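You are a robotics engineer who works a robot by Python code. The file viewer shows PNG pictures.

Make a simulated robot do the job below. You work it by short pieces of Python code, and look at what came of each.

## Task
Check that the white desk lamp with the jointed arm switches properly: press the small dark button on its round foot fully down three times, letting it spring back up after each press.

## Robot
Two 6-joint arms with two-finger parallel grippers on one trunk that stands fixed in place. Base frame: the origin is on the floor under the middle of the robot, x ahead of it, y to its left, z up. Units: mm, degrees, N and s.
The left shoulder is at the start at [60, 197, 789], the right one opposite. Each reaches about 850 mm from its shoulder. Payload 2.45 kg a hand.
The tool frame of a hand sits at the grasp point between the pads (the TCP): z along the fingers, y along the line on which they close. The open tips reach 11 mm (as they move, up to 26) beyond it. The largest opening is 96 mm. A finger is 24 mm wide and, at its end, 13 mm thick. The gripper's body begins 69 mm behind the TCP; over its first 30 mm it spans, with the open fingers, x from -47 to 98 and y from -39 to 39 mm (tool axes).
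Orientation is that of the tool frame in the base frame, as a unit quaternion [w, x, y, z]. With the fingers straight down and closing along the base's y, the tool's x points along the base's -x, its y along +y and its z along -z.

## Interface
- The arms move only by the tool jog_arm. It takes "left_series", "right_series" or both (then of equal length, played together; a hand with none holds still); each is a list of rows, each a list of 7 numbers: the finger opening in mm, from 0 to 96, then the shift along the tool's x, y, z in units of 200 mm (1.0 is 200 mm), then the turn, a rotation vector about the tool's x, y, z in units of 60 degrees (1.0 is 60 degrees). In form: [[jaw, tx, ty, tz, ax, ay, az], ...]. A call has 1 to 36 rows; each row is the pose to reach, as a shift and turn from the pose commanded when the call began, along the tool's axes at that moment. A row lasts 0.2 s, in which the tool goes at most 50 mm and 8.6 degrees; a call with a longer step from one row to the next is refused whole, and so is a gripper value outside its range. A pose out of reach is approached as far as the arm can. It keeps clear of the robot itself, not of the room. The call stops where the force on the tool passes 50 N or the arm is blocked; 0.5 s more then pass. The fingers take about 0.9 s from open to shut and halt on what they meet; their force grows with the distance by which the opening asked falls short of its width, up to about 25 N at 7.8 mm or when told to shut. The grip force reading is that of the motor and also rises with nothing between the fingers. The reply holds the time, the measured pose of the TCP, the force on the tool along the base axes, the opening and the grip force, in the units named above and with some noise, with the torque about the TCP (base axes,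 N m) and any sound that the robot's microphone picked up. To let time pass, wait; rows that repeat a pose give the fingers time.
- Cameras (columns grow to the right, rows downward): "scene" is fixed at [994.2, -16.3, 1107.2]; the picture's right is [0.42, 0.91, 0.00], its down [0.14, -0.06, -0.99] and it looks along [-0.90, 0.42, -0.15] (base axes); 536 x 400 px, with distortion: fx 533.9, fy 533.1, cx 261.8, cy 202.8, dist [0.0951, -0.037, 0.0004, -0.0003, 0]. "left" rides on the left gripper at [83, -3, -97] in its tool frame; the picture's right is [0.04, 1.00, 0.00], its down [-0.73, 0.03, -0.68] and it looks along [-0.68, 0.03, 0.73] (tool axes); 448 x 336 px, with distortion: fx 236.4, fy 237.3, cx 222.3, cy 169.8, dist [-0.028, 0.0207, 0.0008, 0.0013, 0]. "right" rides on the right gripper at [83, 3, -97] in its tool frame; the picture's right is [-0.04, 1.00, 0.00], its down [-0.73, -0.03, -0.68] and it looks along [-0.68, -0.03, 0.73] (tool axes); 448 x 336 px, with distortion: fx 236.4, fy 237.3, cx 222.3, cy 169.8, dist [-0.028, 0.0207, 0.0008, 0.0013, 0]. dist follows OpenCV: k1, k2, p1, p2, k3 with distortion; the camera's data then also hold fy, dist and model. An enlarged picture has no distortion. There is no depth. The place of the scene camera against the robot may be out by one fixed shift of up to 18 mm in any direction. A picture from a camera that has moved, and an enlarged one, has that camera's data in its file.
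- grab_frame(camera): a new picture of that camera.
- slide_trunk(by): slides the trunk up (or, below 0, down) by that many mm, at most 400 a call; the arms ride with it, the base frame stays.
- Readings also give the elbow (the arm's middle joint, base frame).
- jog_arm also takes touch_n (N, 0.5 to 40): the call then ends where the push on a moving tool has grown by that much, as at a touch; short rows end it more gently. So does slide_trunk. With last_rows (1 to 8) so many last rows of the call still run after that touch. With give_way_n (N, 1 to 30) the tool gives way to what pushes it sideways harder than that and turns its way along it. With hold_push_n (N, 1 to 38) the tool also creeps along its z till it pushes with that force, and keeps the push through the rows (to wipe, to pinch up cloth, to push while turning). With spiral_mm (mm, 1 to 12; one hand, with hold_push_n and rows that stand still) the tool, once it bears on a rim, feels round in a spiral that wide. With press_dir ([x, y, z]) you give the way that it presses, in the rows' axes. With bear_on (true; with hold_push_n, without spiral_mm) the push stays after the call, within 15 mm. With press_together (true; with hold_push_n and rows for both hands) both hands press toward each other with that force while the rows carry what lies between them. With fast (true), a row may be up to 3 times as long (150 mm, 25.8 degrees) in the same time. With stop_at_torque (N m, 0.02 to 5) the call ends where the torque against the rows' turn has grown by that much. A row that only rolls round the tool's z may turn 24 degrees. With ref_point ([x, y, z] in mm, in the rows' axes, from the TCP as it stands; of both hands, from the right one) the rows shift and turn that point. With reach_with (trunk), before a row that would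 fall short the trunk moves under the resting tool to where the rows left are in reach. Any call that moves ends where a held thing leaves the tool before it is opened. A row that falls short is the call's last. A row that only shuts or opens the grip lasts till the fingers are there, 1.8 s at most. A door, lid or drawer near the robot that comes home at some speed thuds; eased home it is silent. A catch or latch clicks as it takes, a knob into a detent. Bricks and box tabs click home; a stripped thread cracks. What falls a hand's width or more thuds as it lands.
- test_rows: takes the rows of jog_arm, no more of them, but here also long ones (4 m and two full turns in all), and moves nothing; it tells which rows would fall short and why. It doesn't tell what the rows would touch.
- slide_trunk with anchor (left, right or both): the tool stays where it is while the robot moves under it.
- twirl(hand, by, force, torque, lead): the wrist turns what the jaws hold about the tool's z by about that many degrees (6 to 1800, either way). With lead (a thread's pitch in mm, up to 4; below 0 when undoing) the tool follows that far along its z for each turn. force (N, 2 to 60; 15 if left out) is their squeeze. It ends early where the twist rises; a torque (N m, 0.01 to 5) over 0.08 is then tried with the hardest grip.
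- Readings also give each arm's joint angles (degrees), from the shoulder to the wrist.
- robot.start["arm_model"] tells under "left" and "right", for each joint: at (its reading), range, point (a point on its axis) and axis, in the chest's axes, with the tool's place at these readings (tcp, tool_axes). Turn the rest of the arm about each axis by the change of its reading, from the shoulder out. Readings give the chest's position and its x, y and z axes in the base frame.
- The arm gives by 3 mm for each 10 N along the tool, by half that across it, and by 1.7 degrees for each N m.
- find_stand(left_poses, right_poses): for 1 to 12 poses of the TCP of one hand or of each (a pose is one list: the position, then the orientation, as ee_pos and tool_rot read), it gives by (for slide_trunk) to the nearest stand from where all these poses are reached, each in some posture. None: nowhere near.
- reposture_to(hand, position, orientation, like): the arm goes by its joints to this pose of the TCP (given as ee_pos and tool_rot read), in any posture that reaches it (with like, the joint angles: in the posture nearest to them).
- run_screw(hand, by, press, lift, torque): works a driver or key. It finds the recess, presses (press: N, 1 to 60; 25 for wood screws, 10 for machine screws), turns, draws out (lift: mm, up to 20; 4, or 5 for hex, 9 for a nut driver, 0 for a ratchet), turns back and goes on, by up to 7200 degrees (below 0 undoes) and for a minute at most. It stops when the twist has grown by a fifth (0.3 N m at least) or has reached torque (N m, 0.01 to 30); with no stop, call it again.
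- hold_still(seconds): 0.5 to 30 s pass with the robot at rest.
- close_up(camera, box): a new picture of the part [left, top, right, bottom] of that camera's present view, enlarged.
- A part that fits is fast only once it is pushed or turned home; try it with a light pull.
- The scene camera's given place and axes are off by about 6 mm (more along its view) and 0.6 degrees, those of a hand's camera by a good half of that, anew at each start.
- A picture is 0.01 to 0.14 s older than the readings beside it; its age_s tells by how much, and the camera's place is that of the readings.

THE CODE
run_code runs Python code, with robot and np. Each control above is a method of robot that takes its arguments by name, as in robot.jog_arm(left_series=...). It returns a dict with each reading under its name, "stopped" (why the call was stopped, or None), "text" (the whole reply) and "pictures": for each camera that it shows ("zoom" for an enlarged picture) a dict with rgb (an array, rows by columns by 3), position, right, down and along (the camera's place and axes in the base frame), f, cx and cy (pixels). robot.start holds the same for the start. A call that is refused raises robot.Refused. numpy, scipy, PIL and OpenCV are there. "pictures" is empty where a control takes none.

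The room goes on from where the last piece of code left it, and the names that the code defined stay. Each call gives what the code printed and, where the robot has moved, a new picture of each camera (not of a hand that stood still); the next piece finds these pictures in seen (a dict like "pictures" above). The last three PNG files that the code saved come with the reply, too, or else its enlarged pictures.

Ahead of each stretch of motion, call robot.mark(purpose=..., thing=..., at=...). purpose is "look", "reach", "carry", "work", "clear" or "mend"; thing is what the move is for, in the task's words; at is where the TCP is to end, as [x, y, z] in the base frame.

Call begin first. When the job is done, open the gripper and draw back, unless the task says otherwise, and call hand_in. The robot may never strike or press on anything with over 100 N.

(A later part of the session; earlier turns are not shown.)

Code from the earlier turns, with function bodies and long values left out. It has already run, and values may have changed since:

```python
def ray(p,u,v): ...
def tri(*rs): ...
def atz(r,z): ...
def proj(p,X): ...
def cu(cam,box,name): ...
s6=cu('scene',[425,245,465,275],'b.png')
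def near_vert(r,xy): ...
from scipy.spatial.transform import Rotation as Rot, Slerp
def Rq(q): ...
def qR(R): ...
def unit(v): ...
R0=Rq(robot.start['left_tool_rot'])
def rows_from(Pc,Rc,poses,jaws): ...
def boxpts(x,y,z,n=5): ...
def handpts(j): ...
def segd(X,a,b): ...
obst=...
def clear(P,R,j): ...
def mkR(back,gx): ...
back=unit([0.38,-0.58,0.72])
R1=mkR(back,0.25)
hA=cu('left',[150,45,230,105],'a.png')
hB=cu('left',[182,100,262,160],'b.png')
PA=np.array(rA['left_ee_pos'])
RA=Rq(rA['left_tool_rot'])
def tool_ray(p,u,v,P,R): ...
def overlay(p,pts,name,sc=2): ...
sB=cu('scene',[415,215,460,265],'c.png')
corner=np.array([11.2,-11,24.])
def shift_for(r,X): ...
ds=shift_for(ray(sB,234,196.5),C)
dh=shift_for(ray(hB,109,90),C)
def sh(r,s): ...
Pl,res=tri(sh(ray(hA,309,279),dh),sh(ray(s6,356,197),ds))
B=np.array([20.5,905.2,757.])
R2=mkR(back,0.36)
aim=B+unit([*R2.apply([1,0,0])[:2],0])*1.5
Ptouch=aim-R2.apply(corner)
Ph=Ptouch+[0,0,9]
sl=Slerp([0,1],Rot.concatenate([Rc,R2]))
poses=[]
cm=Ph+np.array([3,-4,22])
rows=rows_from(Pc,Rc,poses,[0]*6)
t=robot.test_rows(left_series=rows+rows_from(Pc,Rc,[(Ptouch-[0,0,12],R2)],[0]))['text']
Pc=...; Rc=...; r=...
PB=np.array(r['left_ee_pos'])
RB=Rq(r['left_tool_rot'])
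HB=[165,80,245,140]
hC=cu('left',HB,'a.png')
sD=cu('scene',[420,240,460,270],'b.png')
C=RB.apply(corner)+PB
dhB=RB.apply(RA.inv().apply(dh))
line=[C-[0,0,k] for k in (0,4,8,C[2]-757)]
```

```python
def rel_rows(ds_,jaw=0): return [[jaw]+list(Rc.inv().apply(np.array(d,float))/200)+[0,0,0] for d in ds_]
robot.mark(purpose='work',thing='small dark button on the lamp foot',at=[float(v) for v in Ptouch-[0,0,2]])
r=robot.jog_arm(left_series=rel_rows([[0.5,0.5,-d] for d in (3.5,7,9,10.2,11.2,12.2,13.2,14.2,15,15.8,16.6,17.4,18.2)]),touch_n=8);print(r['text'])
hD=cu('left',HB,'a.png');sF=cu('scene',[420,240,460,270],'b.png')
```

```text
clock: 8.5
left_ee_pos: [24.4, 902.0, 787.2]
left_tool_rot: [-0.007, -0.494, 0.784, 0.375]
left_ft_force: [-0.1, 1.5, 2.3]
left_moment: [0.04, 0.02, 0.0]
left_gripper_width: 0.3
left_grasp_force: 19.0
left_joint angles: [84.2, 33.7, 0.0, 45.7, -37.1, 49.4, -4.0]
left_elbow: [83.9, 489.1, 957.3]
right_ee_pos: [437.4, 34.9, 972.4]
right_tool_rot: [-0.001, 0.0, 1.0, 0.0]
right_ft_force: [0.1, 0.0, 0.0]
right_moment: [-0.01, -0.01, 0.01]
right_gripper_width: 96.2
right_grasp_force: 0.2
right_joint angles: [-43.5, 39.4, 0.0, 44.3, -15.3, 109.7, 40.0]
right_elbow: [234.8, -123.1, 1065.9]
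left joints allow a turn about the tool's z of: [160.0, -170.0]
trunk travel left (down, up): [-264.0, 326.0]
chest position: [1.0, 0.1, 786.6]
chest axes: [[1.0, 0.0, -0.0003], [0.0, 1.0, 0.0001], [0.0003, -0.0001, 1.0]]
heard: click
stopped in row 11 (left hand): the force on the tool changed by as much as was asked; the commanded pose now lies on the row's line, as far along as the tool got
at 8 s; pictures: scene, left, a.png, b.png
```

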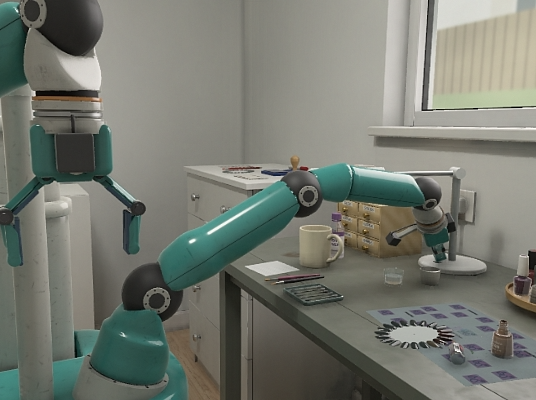

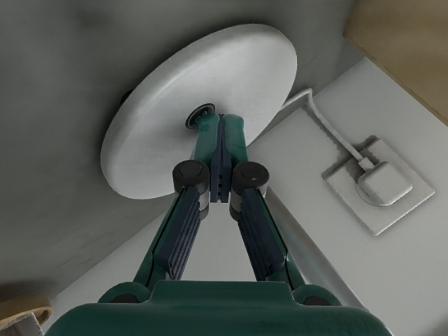

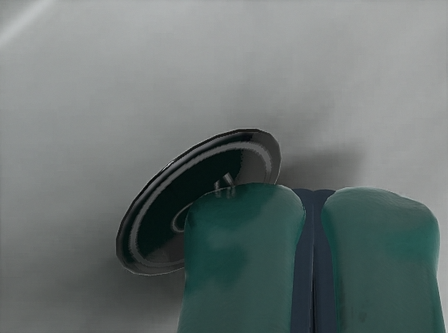

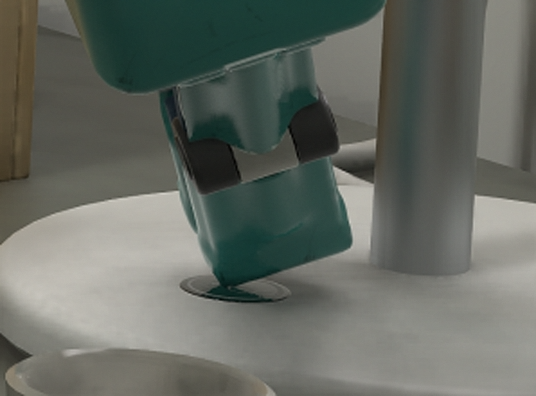

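```python
Pd=np.array(r['left_ee_pos'])
robot.mark(purpose='work',thing='small dark button on the lamp foot',at=[float(v) for v in Pd+[0,0,8]])
r=robot.jog_arm(left_series=rel_rows([[0,0,4],[0,0,8]]));print(r['text'])
hE=cu('left',HB,'a.png');sG=cu('scene',[420,240,460,270],'b.png')
```

```text
clock: 9.2
left_ee_pos: [26.2, 902.3, 794.1]
left_tool_rot: [-0.006, -0.494, 0.785, 0.374]
left_ft_force: [-0.6, -0.4, -0.2]
left_moment: [-0.01, -0.03, -0.01]
left_gripper_width: 0.3
left_grasp_force: 17.9
left_joint angles: [84.2, 33.7, 0.0, 44.1, -36.2, 50.7, -5.3]
left_elbow: [82.8, 487.3, 957.9]
right_ee_pos: [437.5, 35.0, 972.4]
right_tool_rot: [-0.001, 0.0, 1.0, 0.0]
right_ft_force: [0.8, 0.1, -0.5]
right_moment: [-0.01, 0.03, 0.0]
right_gripper_width: 96.2
right_grasp_force: 0.1
right_joint angles: [-43.5, 39.4, 0.0, 44.3, -15.3, 109.7, 40.0]
right_elbow: [234.8, -123.1, 1065.9]
left joints allow a turn about the tool's z of: [160.0, -170.0]
trunk travel left (down, up): [-264.0, 326.0]
chest position: [1.1, 0.1, 786.6]
chest axes: [[1.0, 0.0, -0.0003], [0.0, 1.0, 0.0], [0.0003, 0.0, 1.0]]
at 9 s; pictures: scene, left, a.png, b.png
```

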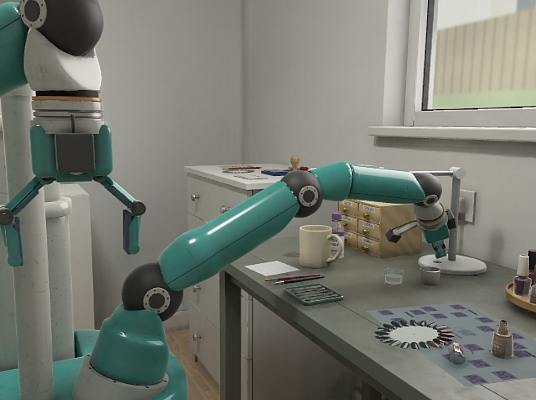

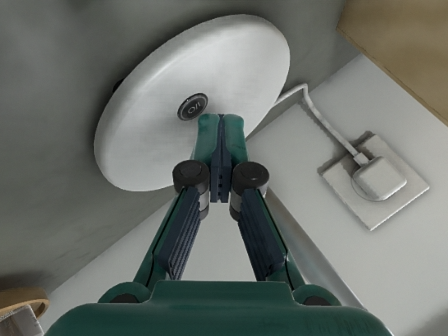

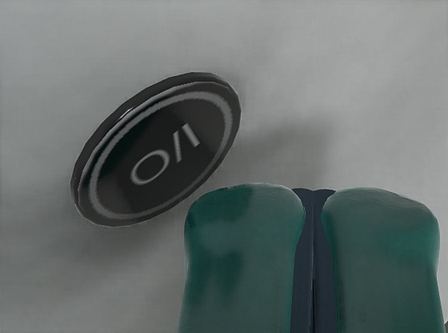

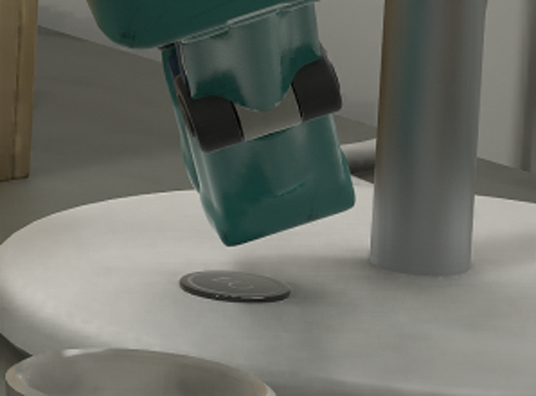

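```python
seen1=seen
press_rows=rel_rows([[0,0,-d] for d in (3.5,6,7.5,8.7,9.7,10.7,11.7,12.5,13.3,14.1,14.9,15.7,16.5)])
robot.mark(purpose='work',thing='small dark button on the lamp foot',at=[float(v) for v in Pd])
r=robot.jog_arm(left_series=press_rows,touch_n=8);print(r['text'])
hF=cu('left',HB,'a.png');sH=cu('scene',[420,240,460,270],'b.png')
for s in (sD,sF,sG,sH): print(s['rgb'][250:300,40:140].mean().round(1))
```

```text
clock: 11.9
left_ee_pos: [26.2, 902.3, 785.9]
left_tool_rot: [-0.005, -0.494, 0.783, 0.379]
left_ft_force: [-0.9, 1.4, 2.2]
left_moment: [0.0, 0.02, 0.01]
left_gripper_width: 0.3
left_grasp_force: 18.2
left_joint angles: [84.1, 33.3, 0.0, 46.8, -38.1, 48.5, -2.8]
left_elbow: [82.1, 486.6, 960.1]
right_ee_pos: [437.4, 34.7, 972.5]
right_tool_rot: [-0.001, 0.0, 1.0, 0.0]
right_ft_force: [0.0, -0.3, -0.1]
right_moment: [0.0, -0.01, 0.0]
right_gripper_width: 96.2
right_grasp_force: 0.0
right_joint angles: [-43.5, 39.4, 0.0, 44.3, -15.3, 109.7, 40.0]
right_elbow: [234.8, -123.1, 1065.9]
left joints allow a turn about the tool's z of: [160.0, -170.0]
trunk travel left (down, up): [-264.0, 326.0]
chest position: [1.0, -0.0, 786.6]
chest axes: [[1.0, 0.0, -0.0002], [0.0, 1.0, 0.0002], [0.0002, -0.0002, 1.0]]
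heard: click
stopped in row 11 (left hand): the force on the tool changed by as much as was asked; the commanded pose now lies on the row's line, as far along as the tool got
199.4
180.0
182.0
197.6
at 12 s; pictures: scene, left, a.png, b.png
```

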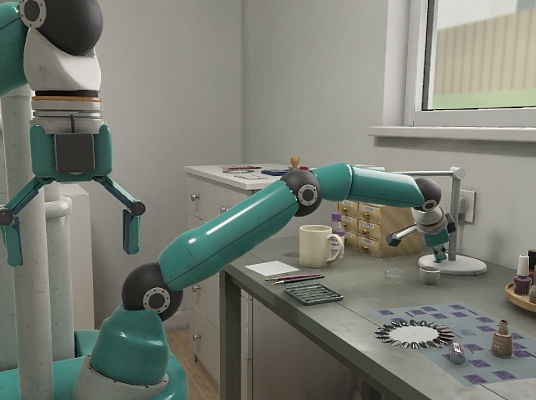

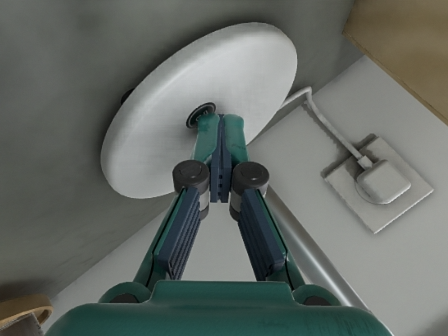

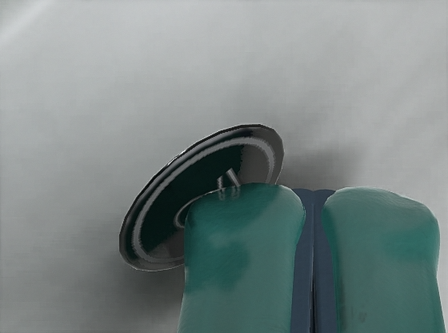

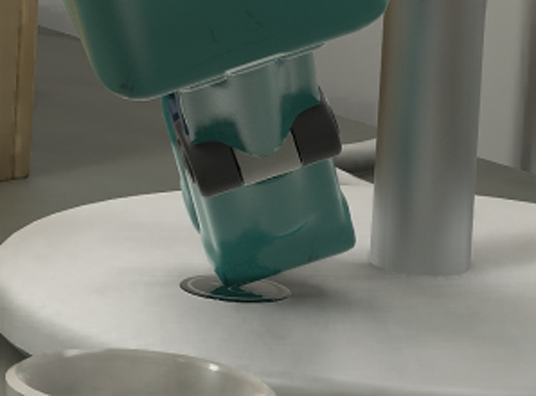

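```python
robot.mark(purpose='work',thing='small dark button on the lamp foot',at=[float(v) for v in Pd+[0,0,8]])
r=robot.jog_arm(left_series=rel_rows([[0,0,4],[0,0,8]]));print(r['text'])
hG=cu('left',HB,'a.png');sI=cu('scene',[420,240,460,270],'b.png');print(sI['rgb'][250:300,40:140].mean())
```

```text
clock: 12.6
left_ee_pos: [25.1, 903.0, 793.6]
left_tool_rot: [-0.007, -0.495, 0.785, 0.373]
left_ft_force: [0.2, 0.2, -0.6]
left_moment: [-0.04, 0.0, 0.02]
left_gripper_width: 0.3
left_grasp_force: 18.8
left_joint angles: [84.2, 33.9, 0.0, 43.8, -36.1, 50.9, -5.4]
left_elbow: [81.9, 489.3, 955.8]
right_ee_pos: [437.5, 35.0, 972.4]
right_tool_rot: [-0.001, 0.0, 1.0, 0.0]
right_ft_force: [-0.4, -0.3, -0.3]
right_moment: [0.02, 0.02, -0.01]
right_gripper_width: 96.2
right_grasp_force: 0.0
right_joint angles: [-43.5, 39.4, 0.0, 44.3, -15.3, 109.7, 40.0]
right_elbow: [234.8, -123.1, 1065.9]
left joints allow a turn about the tool's z of: [160.0, -170.0]
trunk travel left (down, up): [-264.0, 326.0]
chest position: [1.1, 0.2, 786.6]
chest axes: [[1.0, 0.0, -0.0003], [0.0, 1.0, -0.0001], [0.0003, 0.0001, 1.0]]
199.24673333333334
at 13 s; pictures: scene, left, a.png, b.png
```

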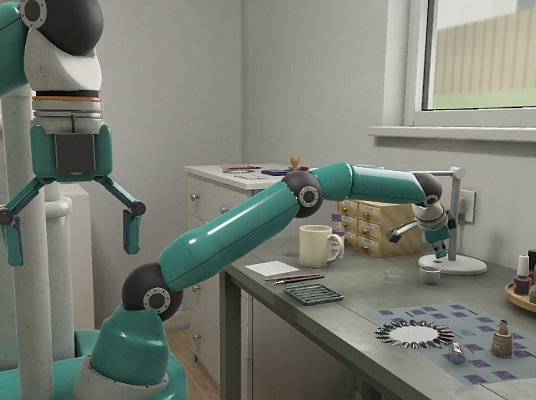

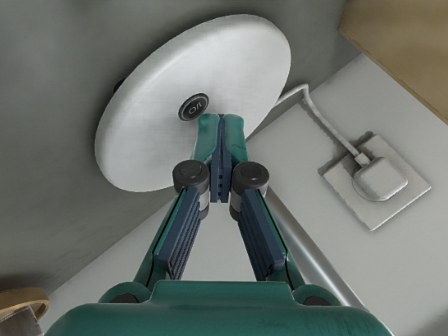

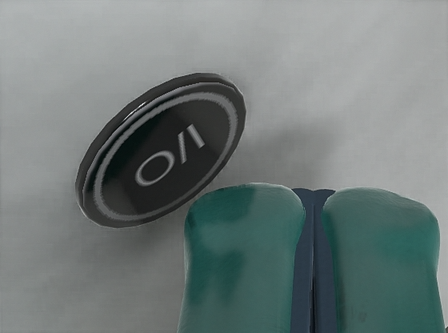

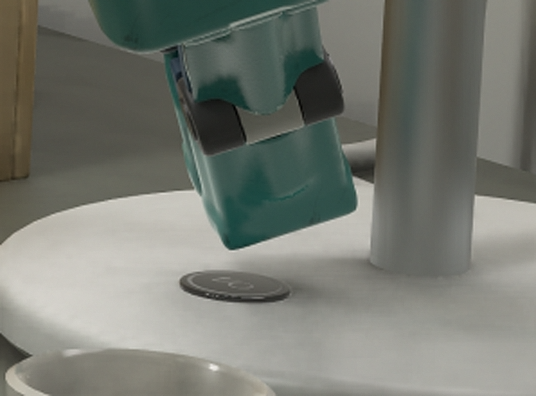

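```python
robot.mark(purpose='work',thing='small dark button on the lamp foot',at=[float(v) for v in Pd])
r=robot.jog_arm(left_series=press_rows,touch_n=8);print(r['text'])
hH=cu('left',HB,'a.png');sJ=cu('scene',[420,240,460,270],'b.png');print(sJ['rgb'][250:300,40:140].mean())
# plan the way back (no motion)
Pc=np.array(r['left_ee_pos'])
Pe=np.array([125.,740.,895.]);Re=Slerp([0,1],Rot.concatenate([R0,R1]))(0.6)
sl=Slerp([0,1],Rot.concatenate([Rc,Re]));c1=Pc+np.array([5,-10,60]);c2=Pe+np.array([-15,80,-35]);poses=[];M=10
for i in range(1,M+1):
    u=i/M;s=0.4*u+0.6*(3*u*u-2*u**3)
    poses.append(((1-s)**3*Pc+3*s*(1-s)**2*c1+3*s*s*(1-s)*c2+s**3*Pe,sl(s)))
jaws=[0,0,0,0,20,40,60,80,96,96]
obst['arm']=([21,951,972],[-31,776,972],7);obst['head']=([-31,776,972],[-80,600,972],32)
for (P,R),j in zip(poses,jaws): print(P.round(),clear(P,R,j))
rows=rows_from(Pc,Rc,poses,jaws);print(robot.test_rows(left_series=rows)['text'])
```

```text
clock: 15.3
left_ee_pos: [26.0, 902.8, 786.8]
left_tool_rot: [-0.006, -0.494, 0.785, 0.375]
left_ft_force: [-0.1, 0.1, 2.4]
left_moment: [-0.02, 0.05, 0.02]
left_gripper_width: 0.3
left_grasp_force: 18.5
left_joint angles: [84.1, 34.0, 0.0, 45.2, -37.0, 49.7, -4.2]
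left_elbow: [81.9, 489.3, 955.8]
right_ee_pos: [437.4, 34.7, 972.4]
right_tool_rot: [-0.001, 0.0, 1.0, 0.0]
right_ft_force: [-0.6, -0.4, -0.5]
right_moment: [0.0, -0.02, -0.01]
right_gripper_width: 96.2
right_grasp_force: 0.0
right_joint angles: [-43.5, 39.4, 0.0, 44.3, -15.3, 109.7, 40.0]
right_elbow: [234.8, -123.1, 1065.9]
left joints allow a turn about the tool's z of: [160.0, -170.0]
trunk travel left (down, up): [-264.0, 326.0]
chest position: [1.0, -0.0, 786.6]
chest axes: [[1.0, 0.0, -0.0003], [0.0, 1.0, 0.0002], [0.0003, -0.0002, 1.0]]
heard: click
stopped in row 11 (left hand): the force on the tool changed by as much as was asked; the commanded pose now lies on the row's line, as far along as the tool got
180.66533333333334
[ 28. 900. 797.] {'pole': 14, 'hinge': 74, 'arm': 68, 'head': 45, 'cup': 33, 'glass': 49}
[ 32. 895. 810.] {'pole': 19, 'hinge': 69, 'arm': 58, 'head': 38, 'cup': 45, 'glass': 59}
[ 41. 884. 824.] {'pole': 30, 'hinge': 68, 'arm': 54, 'head': 35, 'cup': 52, 'glass': 67}
[ 55. 869. 838.] {'pole': 50, 'hinge': 73, 'arm': 55, 'head': 31, 'cup': 53, 'glass': 77}
[ 72. 848. 850.] {'pole': 70, 'hinge': 89, 'arm': 62, 'head': 32, 'cup': 41, 'glass': 83}
[ 89. 823. 862.] {'pole': 92, 'hinge': 105, 'arm': 73, 'head': 38, 'cup': 34, 'glass': 76}
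[104. 798. 872.] {'pole': 114, 'hinge': 115, 'arm': 82, 'head': 45, 'cup': 51, 'glass': 64}
[115. 774. 881.] {'pole': 132, 'hinge': 125, 'arm': 87, 'head': 52, 'cup': 74, 'glass': 67}
[122. 754. 889.] {'pole': 146, 'hinge': 134, 'arm': 90, 'head': 56, 'cup': 91, 'glass': 77}
[125. 740. 895.] {'pole': 159, 'hinge': 146, 'arm': 95, 'head': 58, 'cup': 103, 'glass': 85}
every row is in reach
at 15 s; pictures: scene, left, a.png, b.png
```

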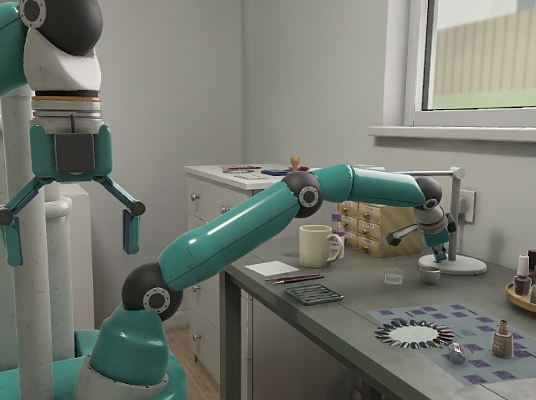

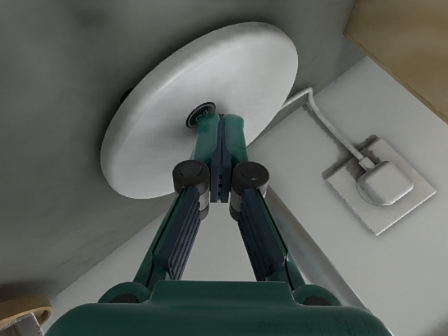

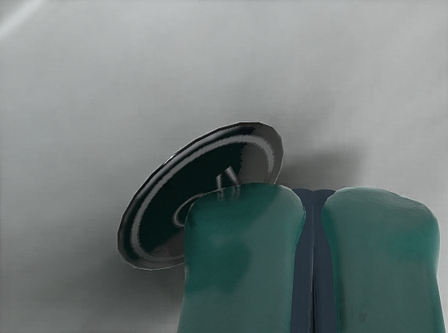

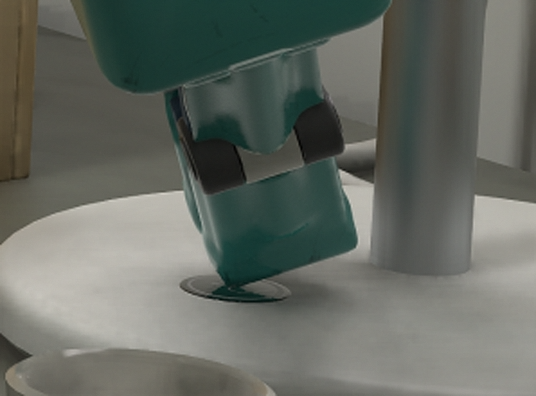

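```python
robot.mark(purpose='clear',thing='white desk lamp',at=[float(v) for v in Pe])
r=robot.jog_arm(left_series=rows);print(r['text'])
e1=cu('scene',[410,230,500,297],'a.png');e2=cu('scene',[290,110,530,290],'b.png')
```

```text
clock: 17.8
left_ee_pos: [126.4, 739.6, 893.2]
left_tool_rot: [-0.026, -0.264, 0.935, 0.234]
left_ft_force: [-0.8, 1.4, 0.9]
left_moment: [0.01, -0.01, 0.02]
left_gripper_width: 96.0
left_grasp_force: 0.0
left_joint angles: [72.0, 5.7, 0.0, 68.9, -24.6, 65.8, -36.4]
left_elbow: [79.2, 371.7, 1076.7]
right_ee_pos: [437.6, 35.1, 972.3]
right_tool_rot: [-0.001, 0.0, 1.0, 0.0]
right_ft_force: [0.1, 0.4, -0.6]
right_moment: [-0.02, 0.03, 0.02]
right_gripper_width: 96.2
right_grasp_force: 0.0
right_joint angles: [-43.5, 39.4, 0.0, 44.3, -15.3, 109.7, 40.0]
right_elbow: [234.8, -123.1, 1065.9]
left joints allow a turn about the tool's z of: [130.0, -210.0]
trunk travel left (down, up): [-264.0, 326.0]
chest position: [1.1, 0.2, 786.6]
chest axes: [[1.0, 0.0, -0.0004], [0.0, 1.0, -0.0002], [0.0004, 0.0002, 1.0]]
at 18 s; pictures: scene, left, a.png, b.png
```

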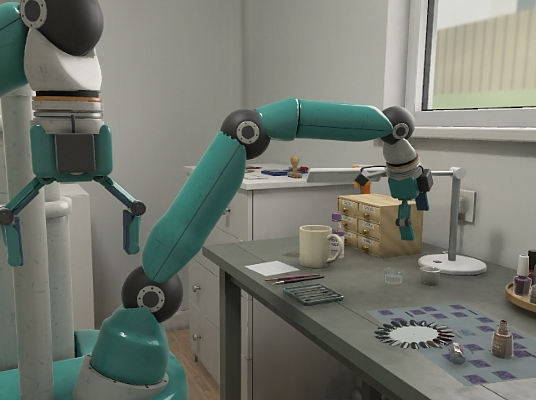

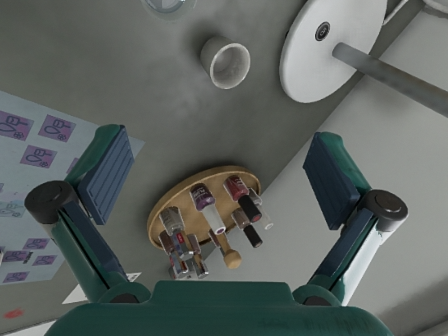

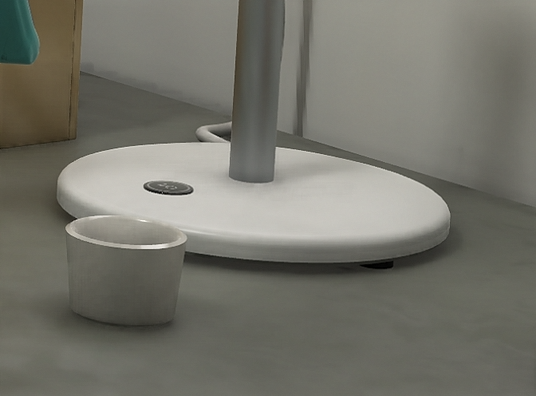

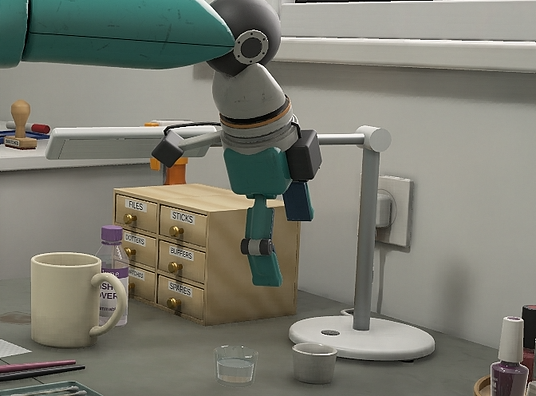

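Request:
hand_in()

```text
Handed in.
```

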